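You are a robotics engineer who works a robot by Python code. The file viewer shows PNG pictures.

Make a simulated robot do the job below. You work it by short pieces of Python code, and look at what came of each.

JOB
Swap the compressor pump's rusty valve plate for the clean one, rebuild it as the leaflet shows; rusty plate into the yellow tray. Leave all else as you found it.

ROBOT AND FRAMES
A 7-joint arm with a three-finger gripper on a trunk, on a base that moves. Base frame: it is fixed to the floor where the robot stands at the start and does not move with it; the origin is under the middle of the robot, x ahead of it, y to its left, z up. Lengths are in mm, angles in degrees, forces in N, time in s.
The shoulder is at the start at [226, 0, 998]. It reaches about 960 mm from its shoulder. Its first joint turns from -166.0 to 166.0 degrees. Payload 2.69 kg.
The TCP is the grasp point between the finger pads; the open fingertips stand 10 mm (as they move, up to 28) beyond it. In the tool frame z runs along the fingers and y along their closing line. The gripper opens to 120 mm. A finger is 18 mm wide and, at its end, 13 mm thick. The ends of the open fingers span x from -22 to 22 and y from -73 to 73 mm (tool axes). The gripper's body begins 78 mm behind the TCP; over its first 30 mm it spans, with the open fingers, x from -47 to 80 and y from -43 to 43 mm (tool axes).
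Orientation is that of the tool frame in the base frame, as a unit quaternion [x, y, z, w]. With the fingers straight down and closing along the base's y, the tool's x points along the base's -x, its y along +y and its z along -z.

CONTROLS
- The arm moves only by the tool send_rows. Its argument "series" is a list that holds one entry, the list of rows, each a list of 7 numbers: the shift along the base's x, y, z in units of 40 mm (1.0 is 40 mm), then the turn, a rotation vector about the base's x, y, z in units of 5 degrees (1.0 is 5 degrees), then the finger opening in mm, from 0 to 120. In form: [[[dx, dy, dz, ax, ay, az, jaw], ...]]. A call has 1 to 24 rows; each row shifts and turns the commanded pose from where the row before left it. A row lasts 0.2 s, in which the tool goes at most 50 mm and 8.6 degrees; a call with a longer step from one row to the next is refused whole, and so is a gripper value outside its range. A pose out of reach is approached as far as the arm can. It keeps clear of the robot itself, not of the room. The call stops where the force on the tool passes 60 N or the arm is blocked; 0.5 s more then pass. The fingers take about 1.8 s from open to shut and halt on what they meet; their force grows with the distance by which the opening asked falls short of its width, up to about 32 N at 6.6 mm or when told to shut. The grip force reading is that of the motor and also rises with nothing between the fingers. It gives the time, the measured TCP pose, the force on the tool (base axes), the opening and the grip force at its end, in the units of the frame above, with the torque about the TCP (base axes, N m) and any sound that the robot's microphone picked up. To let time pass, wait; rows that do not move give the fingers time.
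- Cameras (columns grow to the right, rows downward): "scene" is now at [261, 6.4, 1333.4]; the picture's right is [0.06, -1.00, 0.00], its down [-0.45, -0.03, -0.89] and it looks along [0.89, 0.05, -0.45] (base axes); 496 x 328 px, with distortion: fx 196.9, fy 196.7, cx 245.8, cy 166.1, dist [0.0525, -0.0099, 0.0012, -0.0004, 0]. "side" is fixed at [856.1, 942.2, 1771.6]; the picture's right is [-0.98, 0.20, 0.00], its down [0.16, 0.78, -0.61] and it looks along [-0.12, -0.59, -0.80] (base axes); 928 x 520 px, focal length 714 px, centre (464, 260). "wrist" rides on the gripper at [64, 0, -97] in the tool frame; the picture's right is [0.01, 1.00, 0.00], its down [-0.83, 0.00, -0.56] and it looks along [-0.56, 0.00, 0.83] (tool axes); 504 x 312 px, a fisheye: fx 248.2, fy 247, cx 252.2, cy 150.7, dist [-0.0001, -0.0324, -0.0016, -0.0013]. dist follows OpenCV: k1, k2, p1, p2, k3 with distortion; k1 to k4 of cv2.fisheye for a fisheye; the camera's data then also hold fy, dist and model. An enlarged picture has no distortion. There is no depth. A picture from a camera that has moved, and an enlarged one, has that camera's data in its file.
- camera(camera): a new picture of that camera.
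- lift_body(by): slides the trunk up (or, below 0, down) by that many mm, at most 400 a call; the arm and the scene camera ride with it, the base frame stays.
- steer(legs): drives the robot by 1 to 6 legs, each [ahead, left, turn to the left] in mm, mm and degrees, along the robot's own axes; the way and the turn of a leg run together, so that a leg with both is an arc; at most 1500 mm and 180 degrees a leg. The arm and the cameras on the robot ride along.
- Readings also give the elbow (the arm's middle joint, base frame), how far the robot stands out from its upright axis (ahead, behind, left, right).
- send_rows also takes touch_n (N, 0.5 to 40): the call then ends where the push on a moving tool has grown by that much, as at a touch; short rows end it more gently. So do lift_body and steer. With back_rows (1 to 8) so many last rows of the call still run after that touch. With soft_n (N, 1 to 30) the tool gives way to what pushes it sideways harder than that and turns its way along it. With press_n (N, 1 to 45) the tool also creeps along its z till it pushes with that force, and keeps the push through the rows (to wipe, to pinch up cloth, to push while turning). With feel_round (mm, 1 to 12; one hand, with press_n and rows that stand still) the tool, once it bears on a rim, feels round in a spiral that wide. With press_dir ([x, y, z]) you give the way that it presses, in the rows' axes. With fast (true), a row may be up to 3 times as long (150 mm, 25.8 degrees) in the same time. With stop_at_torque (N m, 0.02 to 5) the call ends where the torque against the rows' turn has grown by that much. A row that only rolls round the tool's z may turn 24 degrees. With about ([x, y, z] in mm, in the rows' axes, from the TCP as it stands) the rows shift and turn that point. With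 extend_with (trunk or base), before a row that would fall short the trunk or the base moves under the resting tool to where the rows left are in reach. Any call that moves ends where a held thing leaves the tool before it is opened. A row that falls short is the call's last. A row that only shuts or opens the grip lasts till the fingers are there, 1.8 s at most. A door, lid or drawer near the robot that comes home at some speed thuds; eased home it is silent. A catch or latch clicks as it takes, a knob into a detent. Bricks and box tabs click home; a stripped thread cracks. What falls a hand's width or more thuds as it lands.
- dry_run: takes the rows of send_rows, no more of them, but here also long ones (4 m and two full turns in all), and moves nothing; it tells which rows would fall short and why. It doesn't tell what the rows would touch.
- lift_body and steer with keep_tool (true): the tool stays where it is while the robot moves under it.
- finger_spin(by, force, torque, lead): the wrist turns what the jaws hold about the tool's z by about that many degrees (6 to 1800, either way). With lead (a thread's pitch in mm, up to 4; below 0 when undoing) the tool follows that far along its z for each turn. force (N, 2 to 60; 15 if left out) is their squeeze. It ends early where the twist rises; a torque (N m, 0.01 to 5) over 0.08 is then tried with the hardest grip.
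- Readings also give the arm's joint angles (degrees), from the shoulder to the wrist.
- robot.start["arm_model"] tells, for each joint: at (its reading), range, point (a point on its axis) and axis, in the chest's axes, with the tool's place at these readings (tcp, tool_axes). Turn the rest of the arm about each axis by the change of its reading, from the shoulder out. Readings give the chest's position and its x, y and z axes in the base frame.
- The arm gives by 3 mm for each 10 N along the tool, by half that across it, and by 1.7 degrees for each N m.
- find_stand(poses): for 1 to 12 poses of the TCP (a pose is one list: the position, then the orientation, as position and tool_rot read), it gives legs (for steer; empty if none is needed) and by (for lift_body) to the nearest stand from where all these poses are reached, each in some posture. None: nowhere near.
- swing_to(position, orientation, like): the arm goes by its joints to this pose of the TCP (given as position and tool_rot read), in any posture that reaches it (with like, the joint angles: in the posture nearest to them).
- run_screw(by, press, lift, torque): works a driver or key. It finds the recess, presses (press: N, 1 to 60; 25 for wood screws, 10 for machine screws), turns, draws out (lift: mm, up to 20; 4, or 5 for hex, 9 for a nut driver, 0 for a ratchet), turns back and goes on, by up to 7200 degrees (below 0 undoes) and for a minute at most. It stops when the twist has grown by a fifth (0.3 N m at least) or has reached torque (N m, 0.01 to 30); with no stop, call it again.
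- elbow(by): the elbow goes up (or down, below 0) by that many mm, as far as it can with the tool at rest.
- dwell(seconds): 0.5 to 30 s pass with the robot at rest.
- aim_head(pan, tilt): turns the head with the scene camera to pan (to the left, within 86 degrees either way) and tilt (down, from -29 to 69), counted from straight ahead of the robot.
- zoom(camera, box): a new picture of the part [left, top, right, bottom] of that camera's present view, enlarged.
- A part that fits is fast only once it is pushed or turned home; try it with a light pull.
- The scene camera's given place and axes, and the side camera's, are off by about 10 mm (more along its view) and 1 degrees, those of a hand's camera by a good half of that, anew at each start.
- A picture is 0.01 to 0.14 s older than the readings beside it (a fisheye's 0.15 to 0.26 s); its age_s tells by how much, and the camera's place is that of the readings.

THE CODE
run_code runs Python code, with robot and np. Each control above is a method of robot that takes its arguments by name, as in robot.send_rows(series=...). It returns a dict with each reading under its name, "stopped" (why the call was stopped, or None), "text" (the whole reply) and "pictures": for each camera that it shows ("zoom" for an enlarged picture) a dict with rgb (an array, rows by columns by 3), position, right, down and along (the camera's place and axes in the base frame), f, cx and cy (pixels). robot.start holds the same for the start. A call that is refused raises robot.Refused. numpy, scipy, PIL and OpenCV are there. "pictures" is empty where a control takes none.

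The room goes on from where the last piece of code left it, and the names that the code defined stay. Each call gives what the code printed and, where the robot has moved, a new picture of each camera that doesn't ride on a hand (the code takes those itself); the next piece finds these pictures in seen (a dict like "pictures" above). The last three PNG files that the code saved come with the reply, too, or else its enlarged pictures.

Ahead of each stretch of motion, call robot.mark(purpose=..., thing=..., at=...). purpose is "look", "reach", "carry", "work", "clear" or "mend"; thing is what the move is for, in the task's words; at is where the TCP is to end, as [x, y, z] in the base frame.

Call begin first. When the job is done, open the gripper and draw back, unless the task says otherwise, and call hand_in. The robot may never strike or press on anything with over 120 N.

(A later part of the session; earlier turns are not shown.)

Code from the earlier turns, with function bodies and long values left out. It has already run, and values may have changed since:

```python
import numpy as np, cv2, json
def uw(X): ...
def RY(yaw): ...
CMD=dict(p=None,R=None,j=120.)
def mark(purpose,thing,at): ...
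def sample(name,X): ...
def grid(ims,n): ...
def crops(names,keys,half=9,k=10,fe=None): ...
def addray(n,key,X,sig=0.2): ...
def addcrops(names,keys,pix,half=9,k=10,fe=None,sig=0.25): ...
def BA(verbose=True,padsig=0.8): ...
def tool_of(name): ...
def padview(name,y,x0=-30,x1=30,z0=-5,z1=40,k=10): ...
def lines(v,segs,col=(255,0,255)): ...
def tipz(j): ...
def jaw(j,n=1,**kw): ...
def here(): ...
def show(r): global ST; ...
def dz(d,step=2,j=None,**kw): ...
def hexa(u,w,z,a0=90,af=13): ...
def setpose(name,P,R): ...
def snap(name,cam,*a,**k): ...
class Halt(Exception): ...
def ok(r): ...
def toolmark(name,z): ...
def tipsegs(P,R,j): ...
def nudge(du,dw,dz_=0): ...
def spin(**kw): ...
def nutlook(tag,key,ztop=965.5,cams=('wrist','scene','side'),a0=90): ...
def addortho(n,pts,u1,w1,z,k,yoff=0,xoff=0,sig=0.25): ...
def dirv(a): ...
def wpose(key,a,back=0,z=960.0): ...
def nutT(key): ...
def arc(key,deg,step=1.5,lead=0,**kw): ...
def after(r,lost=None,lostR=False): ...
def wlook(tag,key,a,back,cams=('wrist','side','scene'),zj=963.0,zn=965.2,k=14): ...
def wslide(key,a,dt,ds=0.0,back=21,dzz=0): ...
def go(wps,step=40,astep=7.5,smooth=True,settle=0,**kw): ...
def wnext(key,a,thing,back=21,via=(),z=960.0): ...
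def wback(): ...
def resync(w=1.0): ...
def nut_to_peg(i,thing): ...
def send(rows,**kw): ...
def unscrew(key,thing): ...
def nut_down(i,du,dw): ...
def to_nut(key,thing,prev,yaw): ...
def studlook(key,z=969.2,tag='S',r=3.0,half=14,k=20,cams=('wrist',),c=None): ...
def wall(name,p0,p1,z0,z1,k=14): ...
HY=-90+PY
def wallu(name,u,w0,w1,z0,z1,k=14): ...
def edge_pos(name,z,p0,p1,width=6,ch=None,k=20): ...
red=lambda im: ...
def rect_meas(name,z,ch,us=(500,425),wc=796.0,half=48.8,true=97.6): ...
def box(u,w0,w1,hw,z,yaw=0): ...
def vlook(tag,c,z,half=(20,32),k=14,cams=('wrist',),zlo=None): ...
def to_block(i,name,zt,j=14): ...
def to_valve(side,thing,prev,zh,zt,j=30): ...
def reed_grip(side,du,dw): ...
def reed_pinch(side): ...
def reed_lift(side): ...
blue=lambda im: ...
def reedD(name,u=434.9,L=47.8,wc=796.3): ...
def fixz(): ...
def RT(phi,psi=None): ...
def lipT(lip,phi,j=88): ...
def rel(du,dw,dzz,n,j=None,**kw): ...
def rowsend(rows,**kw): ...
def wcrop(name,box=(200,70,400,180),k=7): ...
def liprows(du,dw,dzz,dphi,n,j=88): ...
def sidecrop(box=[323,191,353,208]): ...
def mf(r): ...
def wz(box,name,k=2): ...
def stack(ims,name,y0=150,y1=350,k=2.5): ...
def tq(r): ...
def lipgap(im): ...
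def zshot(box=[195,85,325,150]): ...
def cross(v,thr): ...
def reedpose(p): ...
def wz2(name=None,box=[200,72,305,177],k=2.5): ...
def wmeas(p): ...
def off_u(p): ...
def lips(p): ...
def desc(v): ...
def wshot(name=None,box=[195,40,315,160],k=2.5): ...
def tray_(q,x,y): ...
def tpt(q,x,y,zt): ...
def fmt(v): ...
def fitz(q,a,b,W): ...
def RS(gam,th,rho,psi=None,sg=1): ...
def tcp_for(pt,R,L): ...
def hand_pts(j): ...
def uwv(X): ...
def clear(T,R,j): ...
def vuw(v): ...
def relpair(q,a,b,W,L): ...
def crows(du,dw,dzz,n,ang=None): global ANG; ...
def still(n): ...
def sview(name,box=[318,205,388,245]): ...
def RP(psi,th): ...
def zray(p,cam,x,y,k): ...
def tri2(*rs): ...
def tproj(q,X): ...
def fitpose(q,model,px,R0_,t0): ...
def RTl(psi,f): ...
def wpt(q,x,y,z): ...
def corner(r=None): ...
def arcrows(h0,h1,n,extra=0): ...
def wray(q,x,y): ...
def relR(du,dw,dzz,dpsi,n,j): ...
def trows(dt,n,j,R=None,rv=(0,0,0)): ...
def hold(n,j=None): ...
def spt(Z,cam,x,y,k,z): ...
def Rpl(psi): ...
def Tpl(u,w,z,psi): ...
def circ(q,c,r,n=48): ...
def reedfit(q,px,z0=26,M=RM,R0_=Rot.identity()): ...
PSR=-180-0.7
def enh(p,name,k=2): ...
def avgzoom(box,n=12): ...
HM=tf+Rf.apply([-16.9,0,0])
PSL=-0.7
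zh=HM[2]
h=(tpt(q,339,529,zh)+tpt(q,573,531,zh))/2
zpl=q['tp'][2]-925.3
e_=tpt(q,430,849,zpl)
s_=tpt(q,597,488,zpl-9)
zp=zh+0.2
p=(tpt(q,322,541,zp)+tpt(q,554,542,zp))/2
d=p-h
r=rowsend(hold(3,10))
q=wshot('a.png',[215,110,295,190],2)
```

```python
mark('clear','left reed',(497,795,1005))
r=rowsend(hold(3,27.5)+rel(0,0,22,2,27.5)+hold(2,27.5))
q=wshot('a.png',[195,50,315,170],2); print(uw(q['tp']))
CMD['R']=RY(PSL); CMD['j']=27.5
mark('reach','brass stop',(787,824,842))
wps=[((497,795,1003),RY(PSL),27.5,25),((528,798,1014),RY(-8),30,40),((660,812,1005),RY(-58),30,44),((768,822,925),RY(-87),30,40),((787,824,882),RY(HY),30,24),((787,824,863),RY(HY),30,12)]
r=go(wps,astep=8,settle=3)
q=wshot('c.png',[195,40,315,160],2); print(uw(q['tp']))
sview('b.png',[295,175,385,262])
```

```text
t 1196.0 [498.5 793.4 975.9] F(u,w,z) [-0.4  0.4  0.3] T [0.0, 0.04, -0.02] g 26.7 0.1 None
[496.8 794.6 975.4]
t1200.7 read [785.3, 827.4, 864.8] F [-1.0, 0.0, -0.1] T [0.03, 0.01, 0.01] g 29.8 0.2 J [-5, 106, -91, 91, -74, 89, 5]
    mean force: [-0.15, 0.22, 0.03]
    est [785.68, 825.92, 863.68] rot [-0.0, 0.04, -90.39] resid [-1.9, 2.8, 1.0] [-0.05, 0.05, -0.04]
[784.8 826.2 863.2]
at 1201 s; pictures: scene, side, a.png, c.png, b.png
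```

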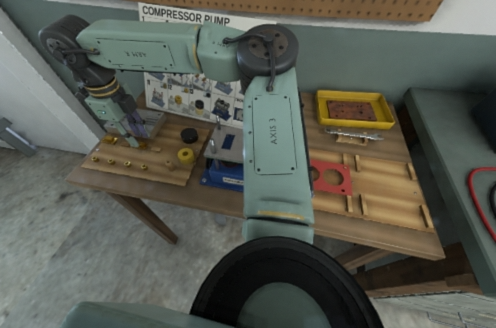

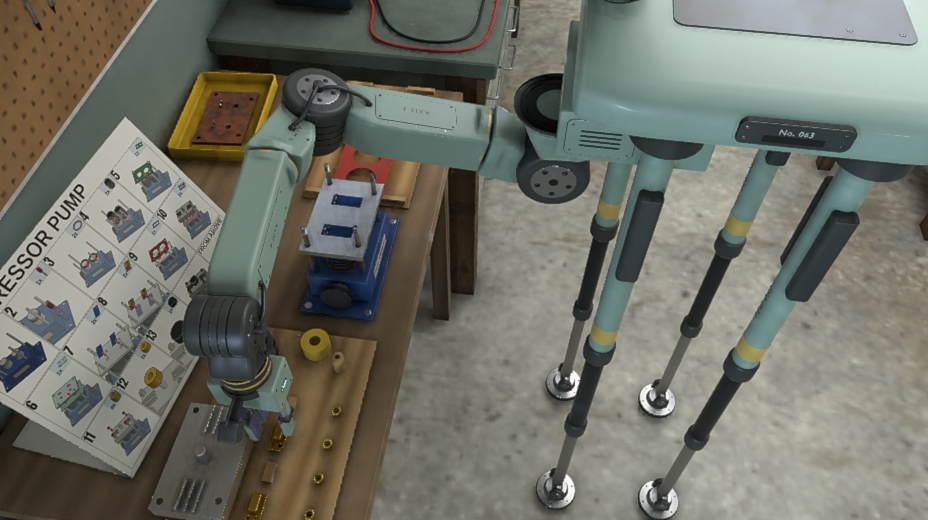

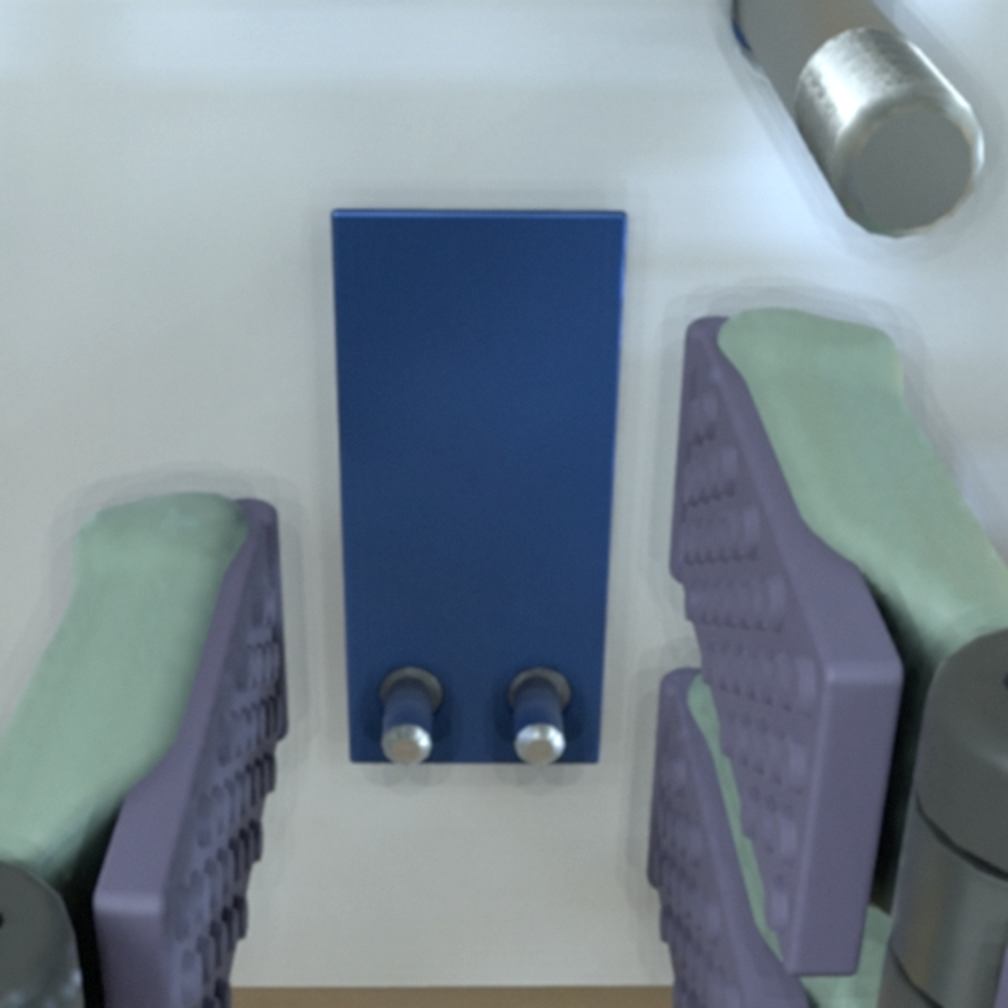

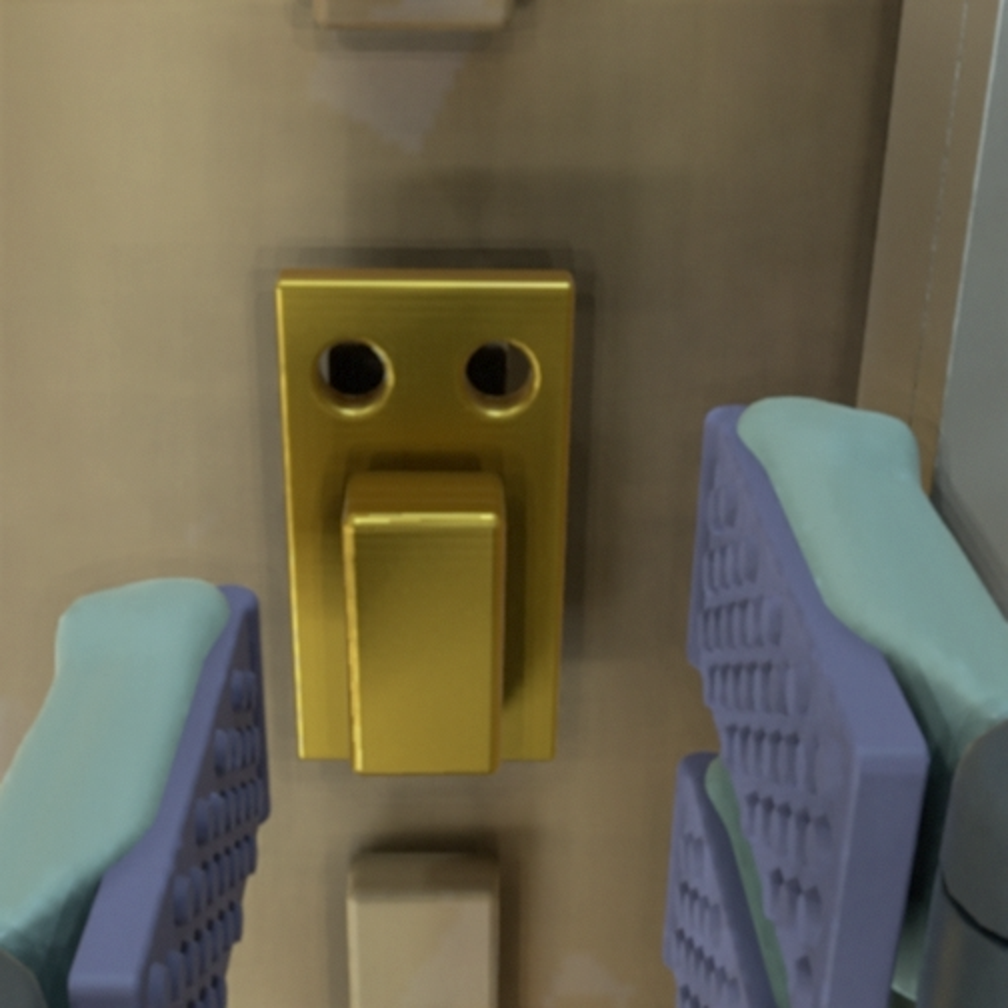

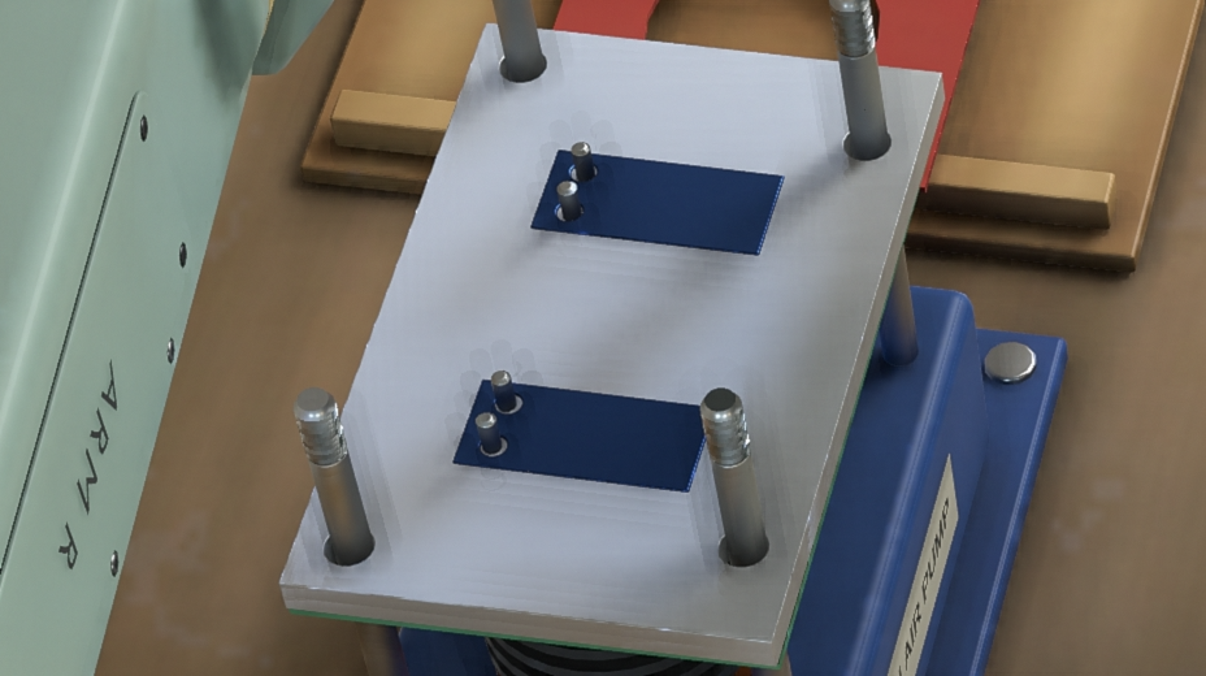

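```python
SMD=np.array([[19.9,-11,0],[19.9,11,0],[-19.9,-11,0],[-19.9,11,0],[13,-5.5,0],[13,5.5,0]])
Rf,tf=reedfit(q,[(276,283),(575,284),(298,758),(556,759),(353,378),(500,379)],46,M=SMD)
r=rowsend(trows([tf[0]-1.5,tf[1],tf[2]-25.5-5],3,29)+trows([0,0,5],3,29),touch_n=3)
r=rowsend(hold(4,10)); print(mf(r))
q=wshot('a.png',[195,40,315,170],2)
```

```text
rot [0.6 0.6 0.3] t [ 4.  -3.7 48.4] e 1.46
t 1202.4 [789.  823.2 840.4] F(u,w,z) [-0.7 -0.4  0.2] T [-0.02, 0.01, 0.01] g 28.8 0.0 None
t 1204.0 [789.  823.  840.4] F(u,w,z) [-0.2  0.1 -0.7] T [-0.02, 0.0, 0.02] g 22.3 31.7 None
[0.1 0.2 0.1]
at 1204 s; pictures: scene, side, a.png
```

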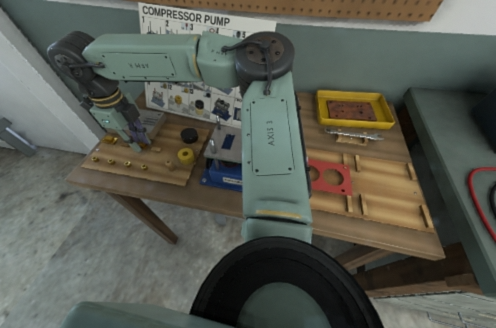

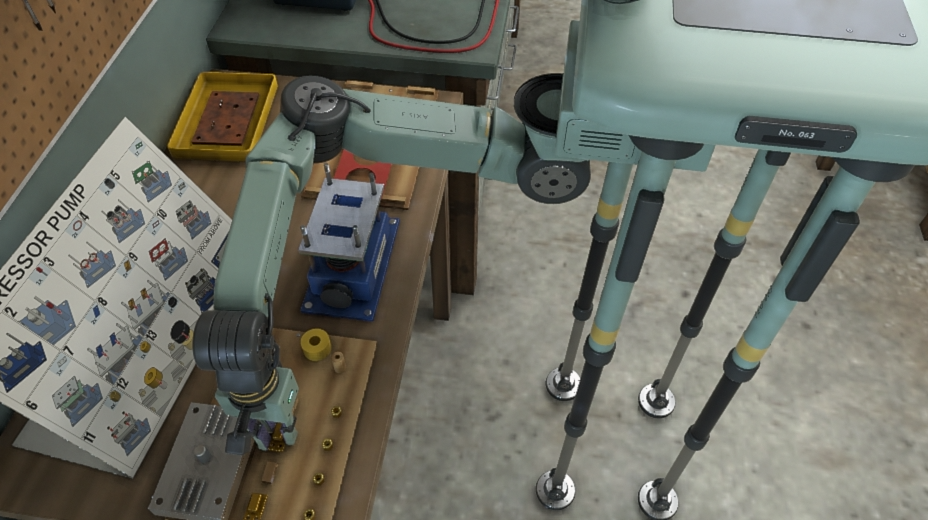

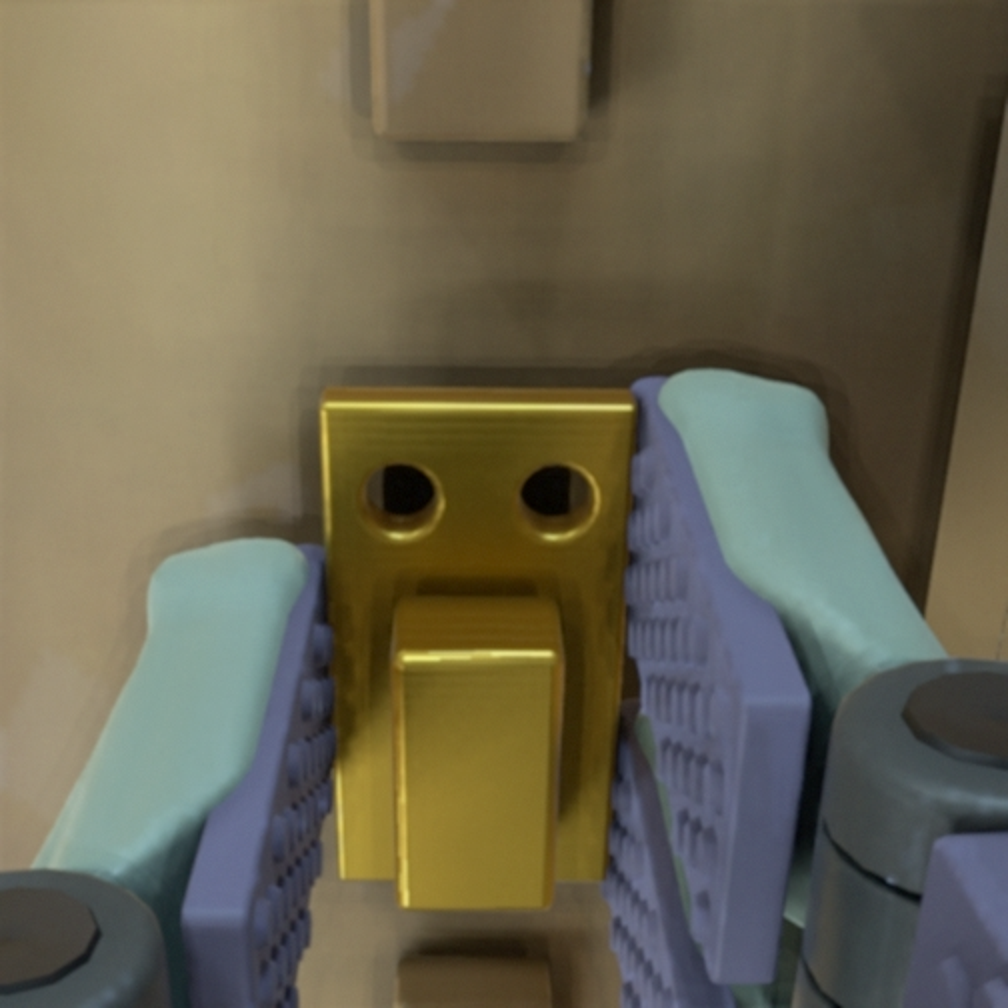

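```python
Rf,tf=reedfit(q,[(320,406),(636,407),(339,880),(604,881),(401,502),(558,503)],26,M=SMD)
HM=tf+Rf.apply([13,0,0])
T=tcp_for((496.6,813.8,935.3+4+2.5),RY(PSR),HM); print(HM,T, clear((T[0],T[1],955.5),RY(PSR),28))
CMD['R']=RY(HY); CMD['j']=10
mark('carry','brass stop',(T[0],T[1],956))
wps=[((789,823,868),RY(HY),10,12),((762,821,940),RY(-95),10,30),((655,810,1010),RY(-128),10,36),((522,802,1014),RY(-174),10,36),((T[0],T[1],1002),RY(PSR),10,20),((T[0],T[1],977),RY(PSR),10,14),(T,RY(PSR),10,6)]
r=go(wps,astep=8,settle=3)
q=wshot('a.png',[215,60,295,140],2); print(uw(q['tp']))
```

```text
rot [ 0.8 -0.2  0.4] t [ 0.5 -0.1 25.1] e 3.24
[13.5 -0.  25.2] (np.float64(496.75315440467773), np.float64(800.339155168263), np.float64(966.9810679520356)) (20.4, -0.3)
t1209.2 read [497.1, 798.0, 968.2] F [0.1, -0.9, -0.3] T [-0.0, -0.01, -0.04] g 22.3 31.8 J [46, 111, -65, 124, -58, 97, 85]
    est [496.39, 798.89, 968.75] rot [0.14, 0.23, 179.16] resid [-0.5, -2.0, 0.7] [0.25, -0.15, -0.24]
t1210.1 read [496.9, 799.2, 967.8] F [0.1, -0.7, -0.3] T [-0.03, 0.0, -0.03] g 22.3 32.3 J [46, 111, -66, 124, -58, 97, 85]
    mean force: [-0.18, 0.28, -0.98]
    est [496.39, 798.99, 967.88] rot [0.19, 0.27, 179.13] resid [0.0, 0.2, 0.8] [0.09, -0.09, -0.09]
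[495.9 799.  968.9]
at 1210 s; pictures: scene, side, a.png
```

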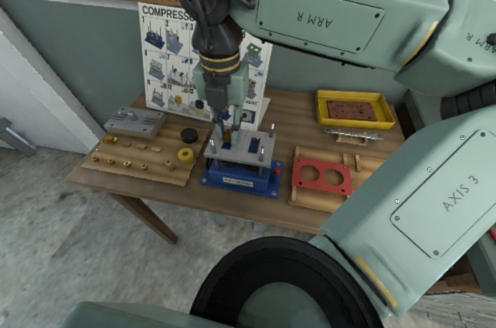

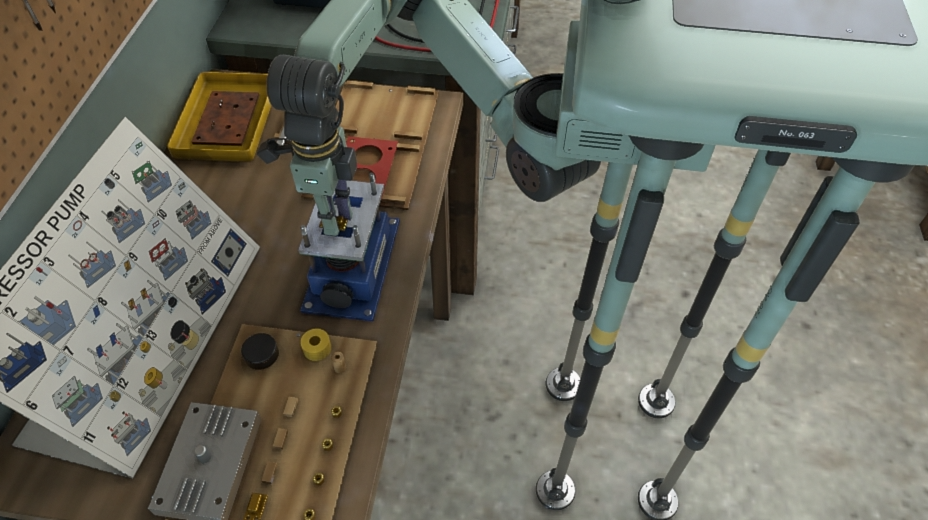

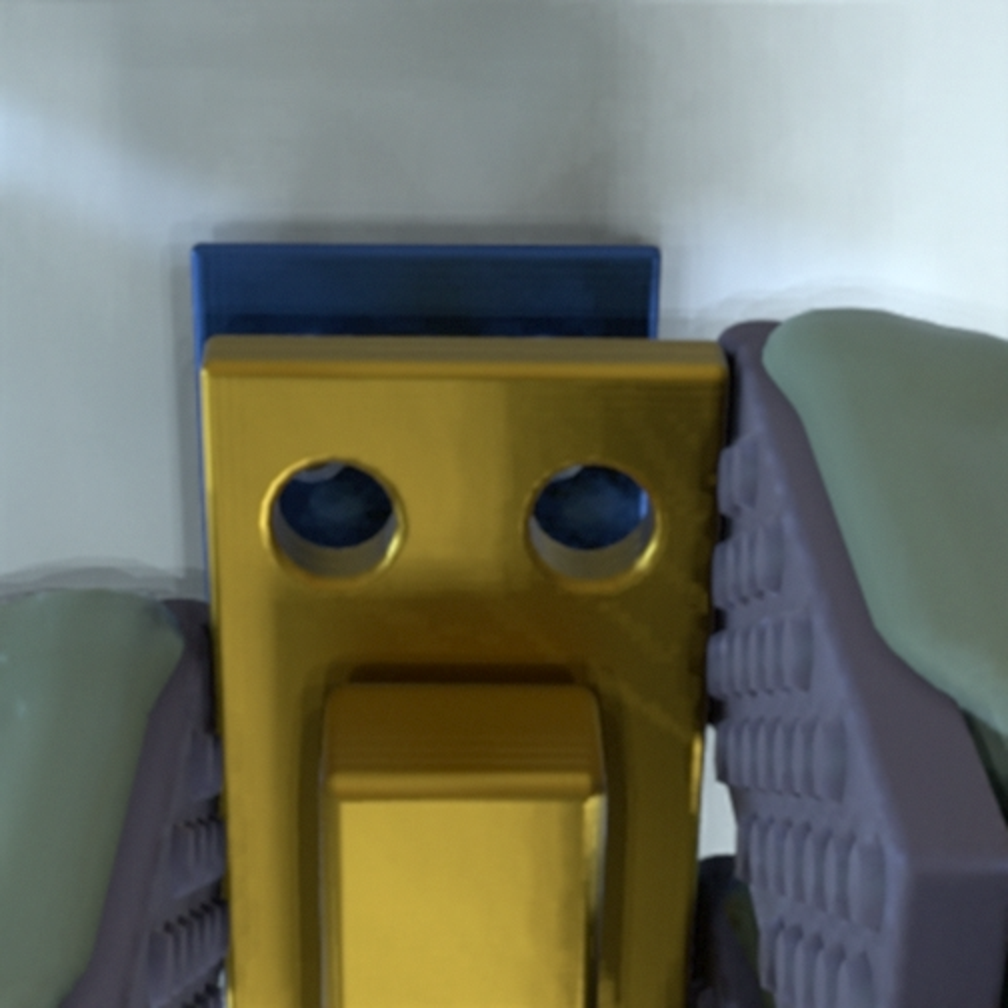

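```python
zh=HM[2]; h=(tpt(q,334,522,zh)+tpt(q,592,526,zh))/2
zr=fitz(q,(191,249),(661,252),22); e_=(tpt(q,191,249,zr)+tpt(q,661,252,zr))/2
zp=zr-9.2; s1,s2=tpt(q,315,483,zp+1),tpt(q,558,483,zp+1)
print(h,zr,e_,'-> pins x',e_[0]-6.4,'slivers',s1,s2)
d=np.array([((e_[0]-6.4)+((s1[0]+s2[0])/2+2))/2-h[0],(e_[1]+(s1[1]+s2[1])/2)/2-h[1],zp-zh-4]); print(d)
r=rowsend(trows([d[0],d[1],d[2]-1.0],3,10,R=RY(PSR))+hold(3,10))
q=wshot('a.png',[215,60,295,140],2); print(uw(q['tp']))
```

```text
[13.6 -0.1 25.2] 42.51631081984919 [20.  -1.7 42.5] -> pins x 13.590901924904772 slivers [11.8 -6.8 34.3] [11.8  4.4 34.3]
[ 0.1 -1.4  4.1]
t 1211.4 [498.  801.5 965. ] F(u,w,z) [ 0.6 -0.6 -0.5] T [0.06, 0.02, -0.01] g 22.3 32.1 None
[497.  799.  965.4]
at 1211 s; pictures: scene, side, a.png
```

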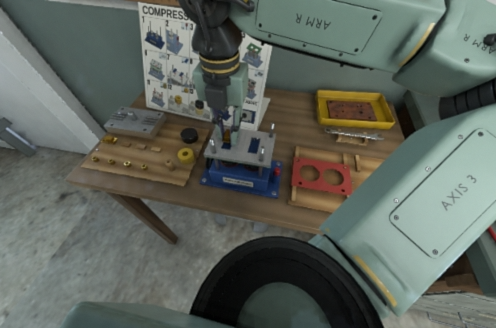

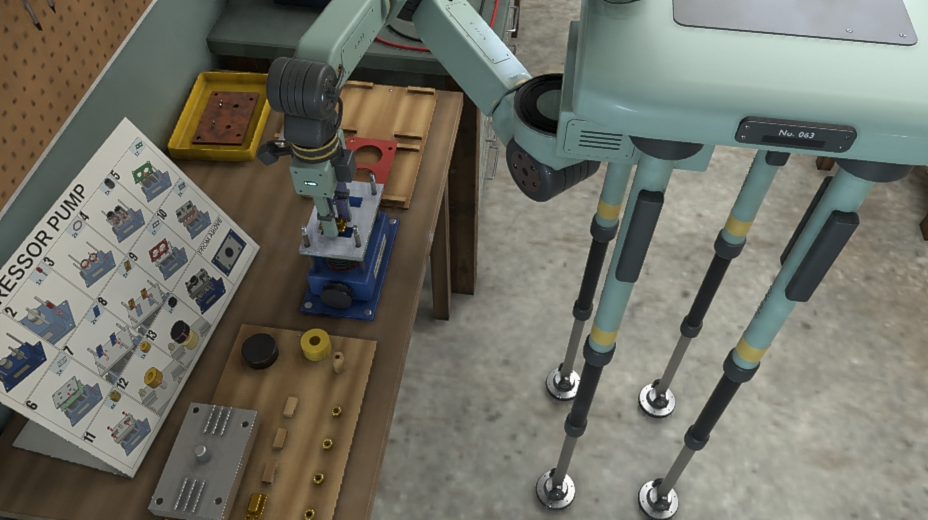

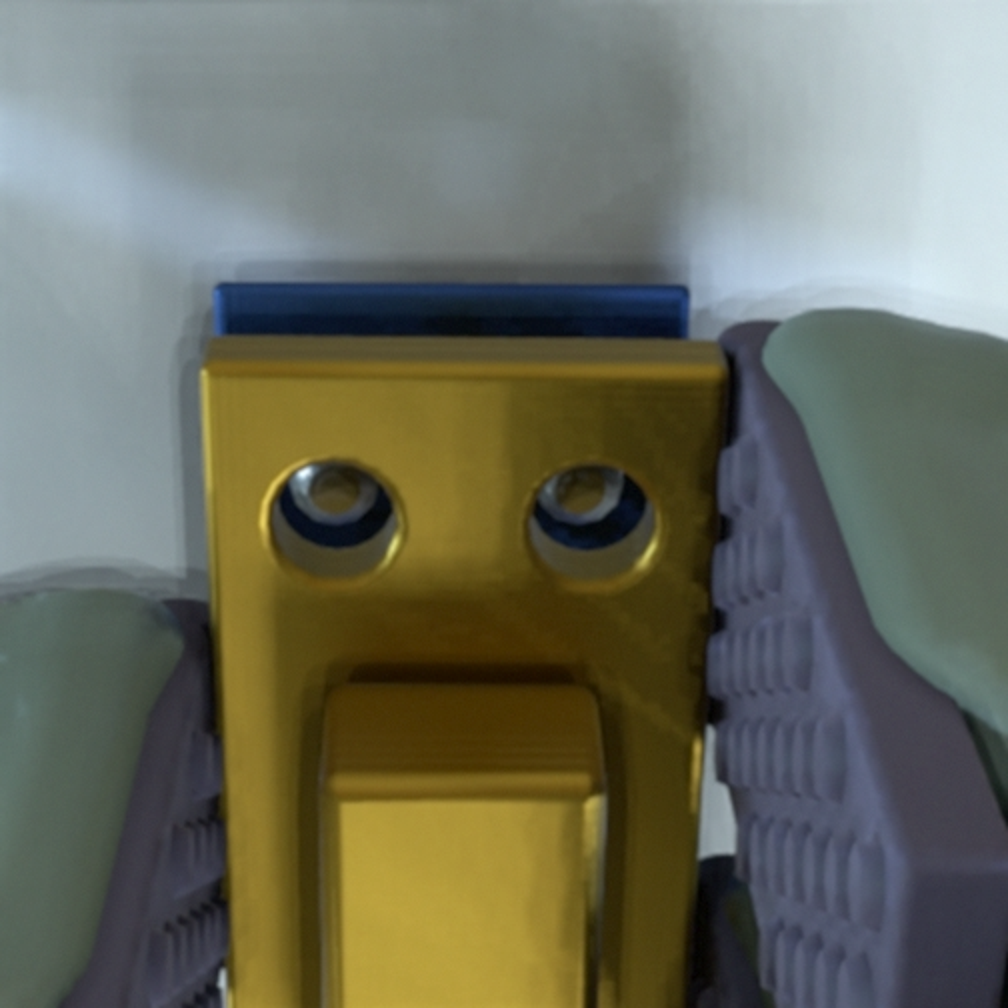

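```python
zr=fitz(q,(212,289),(690,292),22); zp=zr-9.2
p=(tpt(q,335,491,zp)+tpt(q,579,493,zp))/2; d=p-h; print(zr,d)
r=rowsend(trows([d[0],d[1],0.5],1,10,R=RY(PSR))+trows([0,0,12],12,10,R=RY(PSR)),touch_n=4)
r=rowsend(hold(3,10)); print(mf(r))
q=wshot('a.png',[215,60,295,140],2); print(uw(q['tp']))
```

```text
39.17920483876072 [-0.5 -0.2  4.8]
t 1213.0 [497.3 799.8 960.9] F(u,w,z) [-0.1  0.   1.5] T [0.02, -0.02, -0.02] g 22.3 32.0 stopped in row 6: the force on the tool changed by as much as was asked; the commanded pose now lies on the row's line, as far along as the tool got
t 1213.7 [497.3 799.8 960.9] F(u,w,z) [ 1.  -0.4  0.4] T [0.03, 0.0, 0.01] g 22.3 31.8 None
[-0.2 -0.1  0.2]
[495.8 800.9 962.7]
at 1214 s; pictures: scene, side, a.png
```

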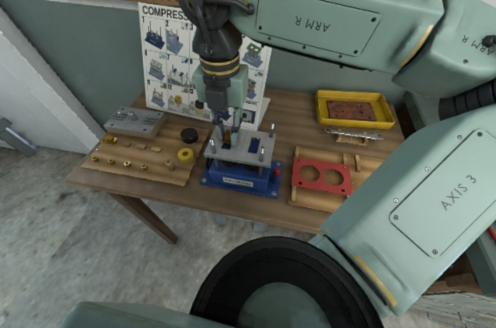

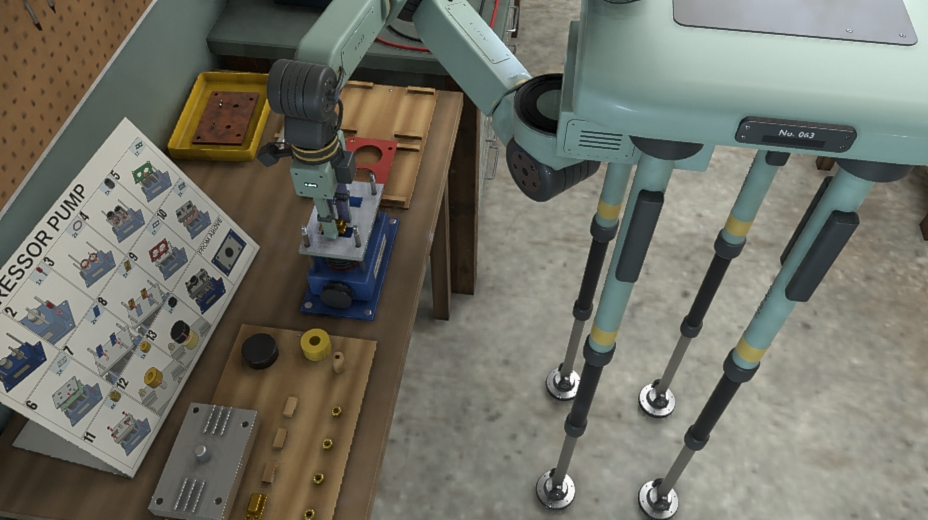

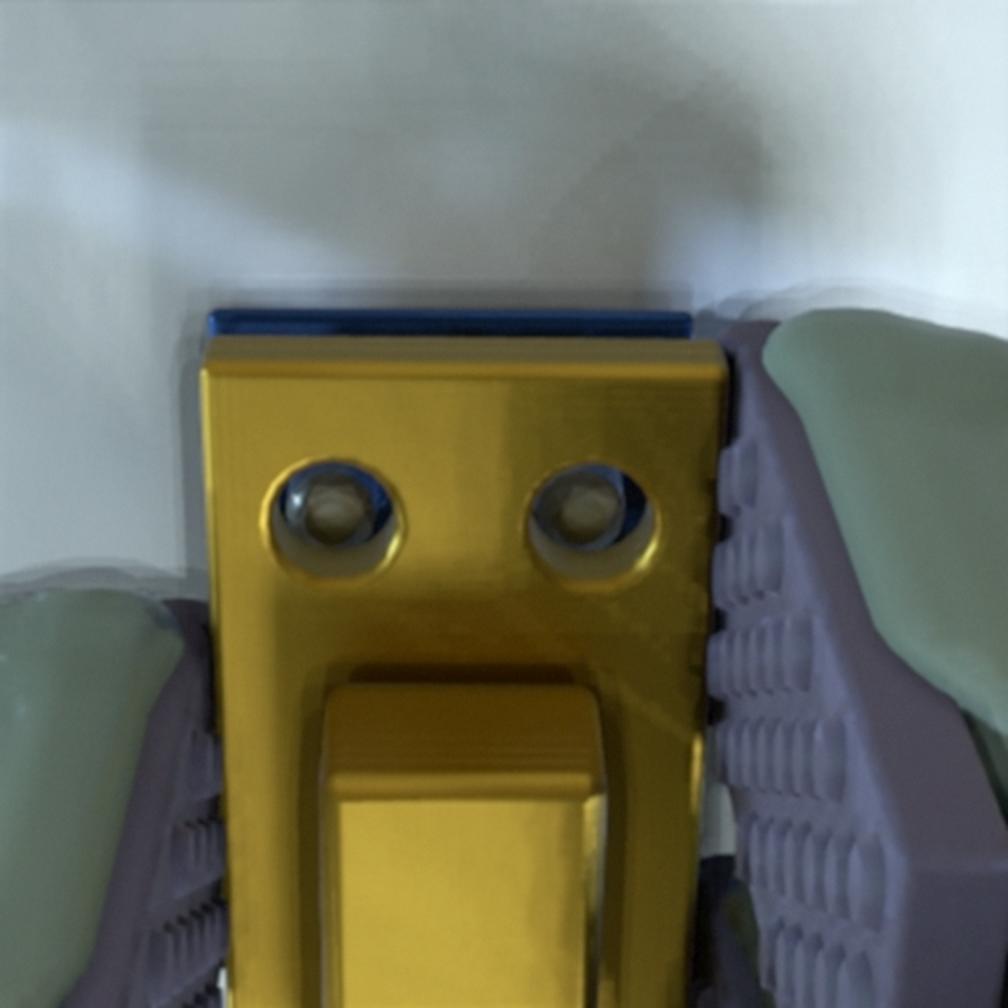

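```python
zr=fitz(q,(207,316),(694,319),22); zp=zh+3.0
p=(tpt(q,331,520,zp)+tpt(q,580,522,zp))/2; d=p-h; print(zr,d)
r=rowsend(trows([d[0]*0.9,d[1],0],1,10,R=RY(PSR))+trows([0,0,10],10,10,R=RY(PSR)),touch_n=4)
r=rowsend(hold(3,10)); print(mf(r))
q=wshot('a.png',[215,60,295,140],2); print(uw(q['tp']))
sview('b.png',[315,212,365,245])
```

```text
36.04920006089517 [-1.1 -0.3  3. ]
t 1216.5 [498.7 798.1 955. ] F(u,w,z) [0.  0.4 0.9] T [-0.03, 0.01, 0.0] g 22.3 31.2 stopped in row 11: the force on the tool changed by as much as was asked; the commanded pose now lies on the row's line, as far along as the tool got
t 1217.1 [498.7 798.1 955. ] F(u,w,z) [-0.8  0.4  1.4] T [-0.01, -0.01, 0.0] g 22.3 31.6 None
[-0.2 -0.2  0.3]
[498.1 797.6 955.9]
at 1217 s; pictures: scene, side, a.png, b.png
```

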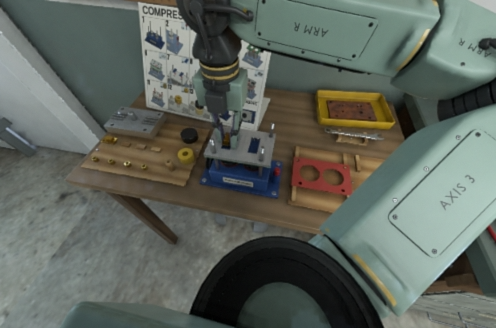

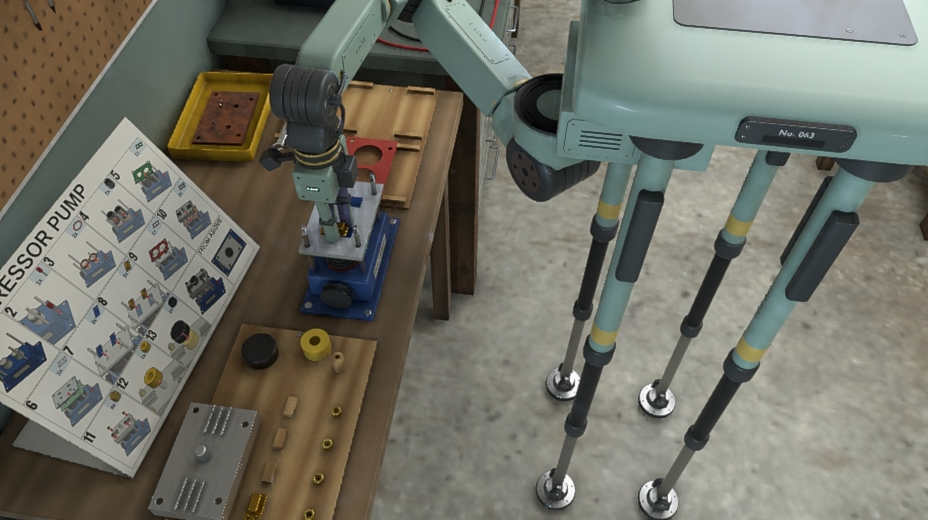

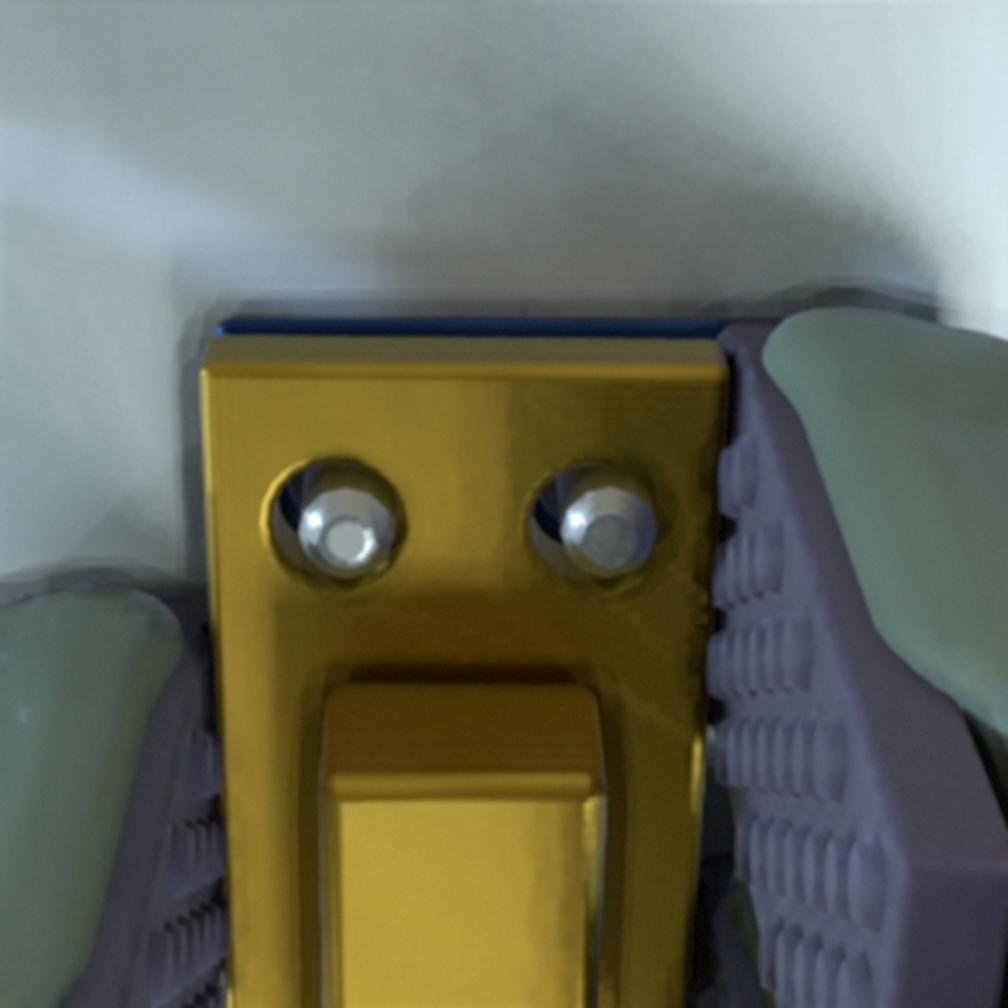

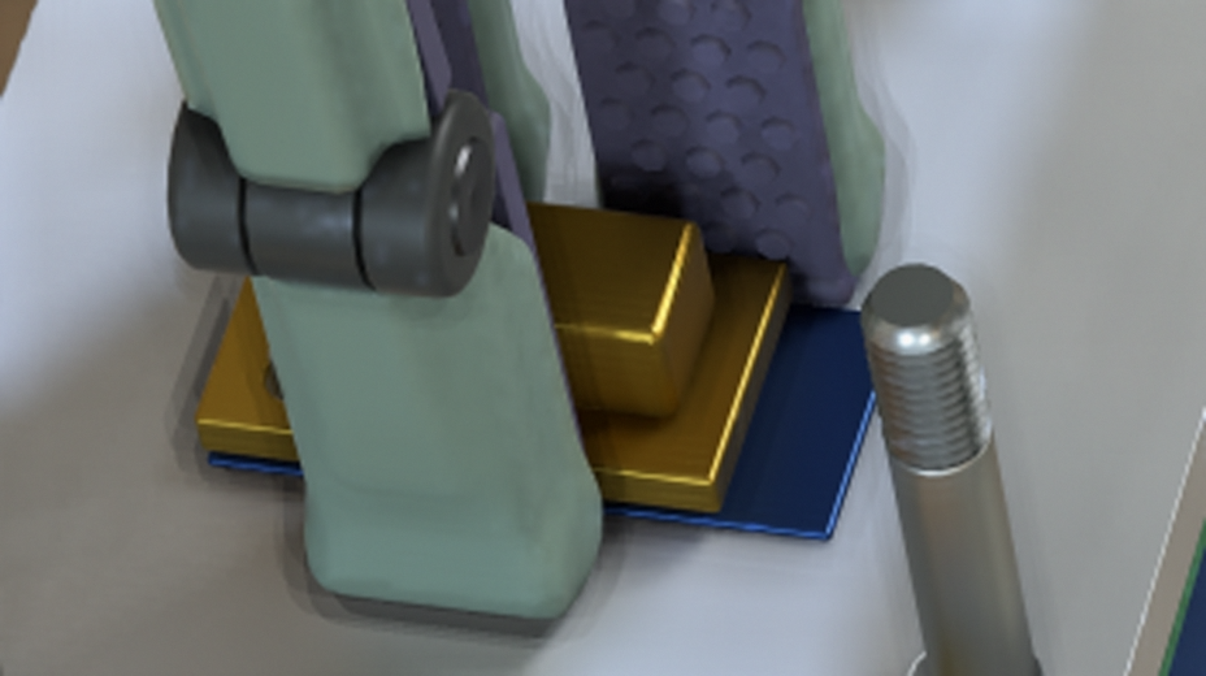

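```python
mark('clear','brass stop',(497.5,798,1005))
r=rowsend(hold(3,27.5)+rel(0,0,22,2,27.5)+hold(2,27.5))
q=wshot('a.png',[195,40,315,160],2); print(uw(q['tp']))
CMD['R']=RY(PSR); CMD['j']=27.5
mark('reach','brass stop',(890,824.6,842))
wps=[((497.5,798,1003),RY(PSR),27.5,25),((530,800,1014),RY(-172),30,40),((700,812,1000),RY(-122),30,45),((865,823,922),RY(-94),30,45),((890,824,882),RY(HY),30,24),((890,824,863),RY(HY),30,12)]
r=go(wps,astep=8,settle=3)
q=wshot('c.png',[195,40,315,160],2); print(uw(q['tp']))
sview('b.png',[295,175,385,262])
```

```text
t 1218.9 [497.9 799.3 976.8] F(u,w,z) [ 0.7 -1.   0. ] T [0.0, 0.02, -0.01] g 27.1 0.1 None
[497.3 797.5 976.5]
t1223.8 read [889.7, 823.4, 862.8] F [0.5, -0.7, 0.1] T [0.0, 0.01, -0.02] g 30.3 0.1 J [-23, 100, -88, 68, -81, 95, 2]
    mean force: [-0.25, -0.14, -0.07]
    est [889.59, 823.81, 862.82] rot [0.02, 0.02, -90.39] resid [-0.6, -0.3, -0.3] [-0.01, 0.04, -0.03]
t1224.1 read [889.6, 823.4, 862.7] F [0.1, -0.0, 0.3] T [-0.0, -0.01, 0.02] g 30.3 0.0 J [-23, 100, -88, 68, -81, 95, 2]
    mean force: [0.02, 0.2, -0.26]
    est [889.59, 823.81, 862.82] rot [0.02, 0.02, -90.39] resid [-0.3, -0.1, -0.2] [-0.0, 0.02, -0.01]
[889.  824.1 862.5]
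at 1224 s; pictures: scene, side, a.png, c.png, b.png
```

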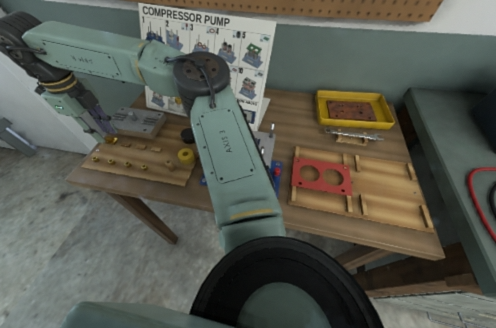

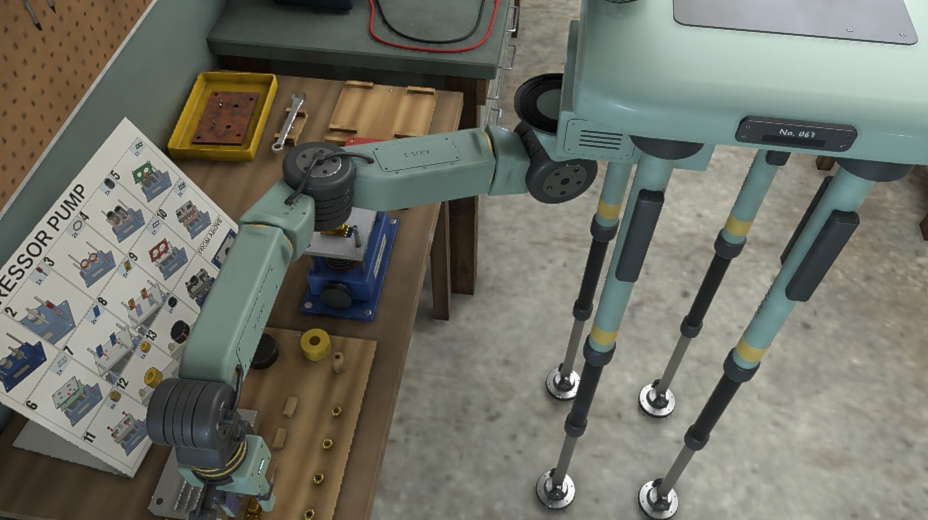

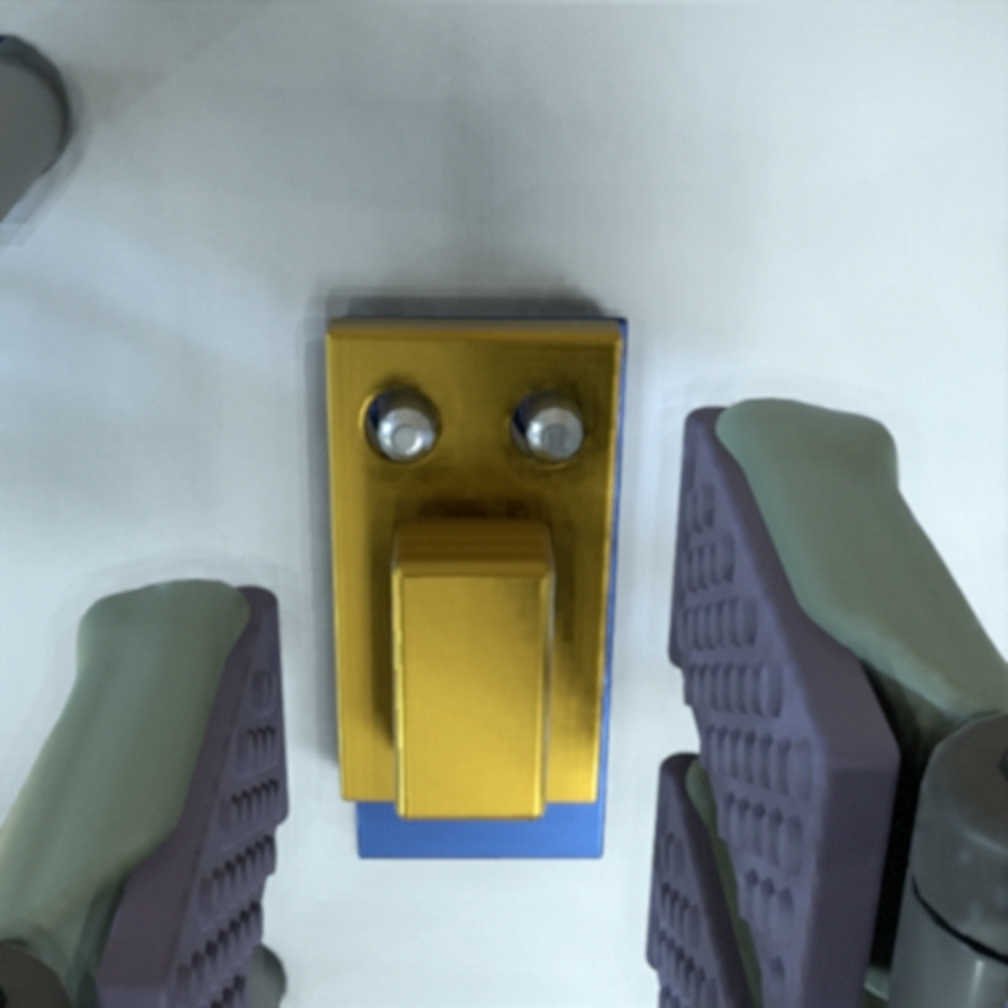

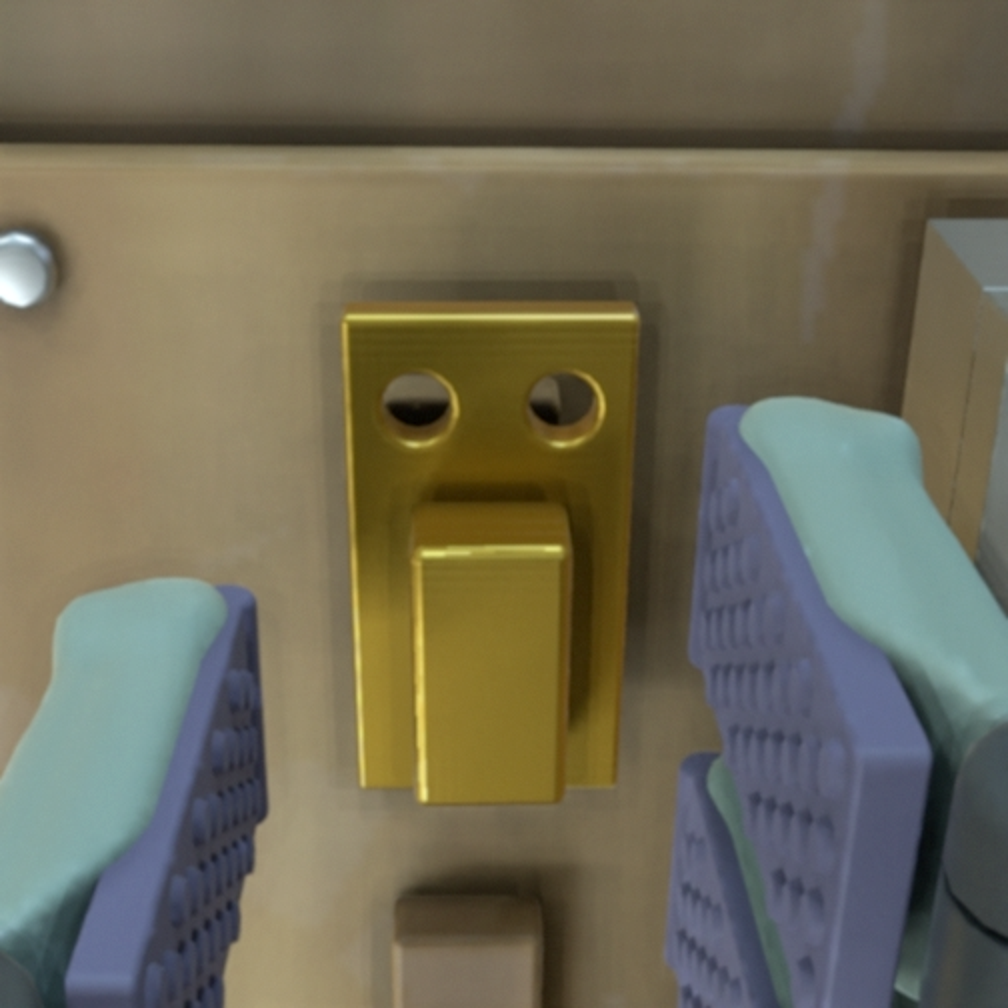

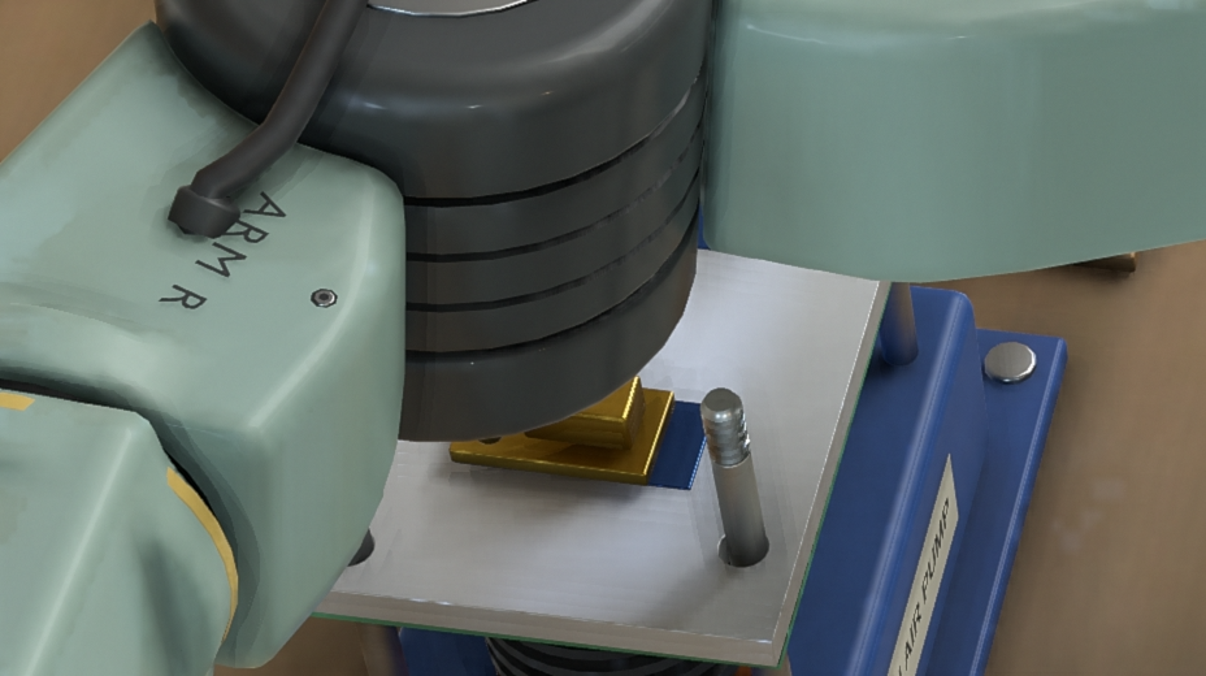

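```python
print(SMD)
Rf,tf=reedfit(q,[(342,318),(640,317),(360,787),(617,786),(418,409),(566,408)],46,M=SMD)
print(Rf.as_rotvec(degrees=True),tf)
```

```text
[[ 19.9 -11.    0. ]
 [ 19.9  11.    0. ]
 [-19.9 -11.    0. ]
 [-19.9  11.    0. ]
 [ 13.   -5.5   0. ]
 [ 13.    5.5   0. ]]
rot [ 0.4  0.4 -0.3] t [ 1.9  1.4 47.3] e 2.14
[ 0.4  0.4 -0.3] [ 1.9  1.4 47.3]
at 1224 s; pictures: none, as the robot has not moved
```

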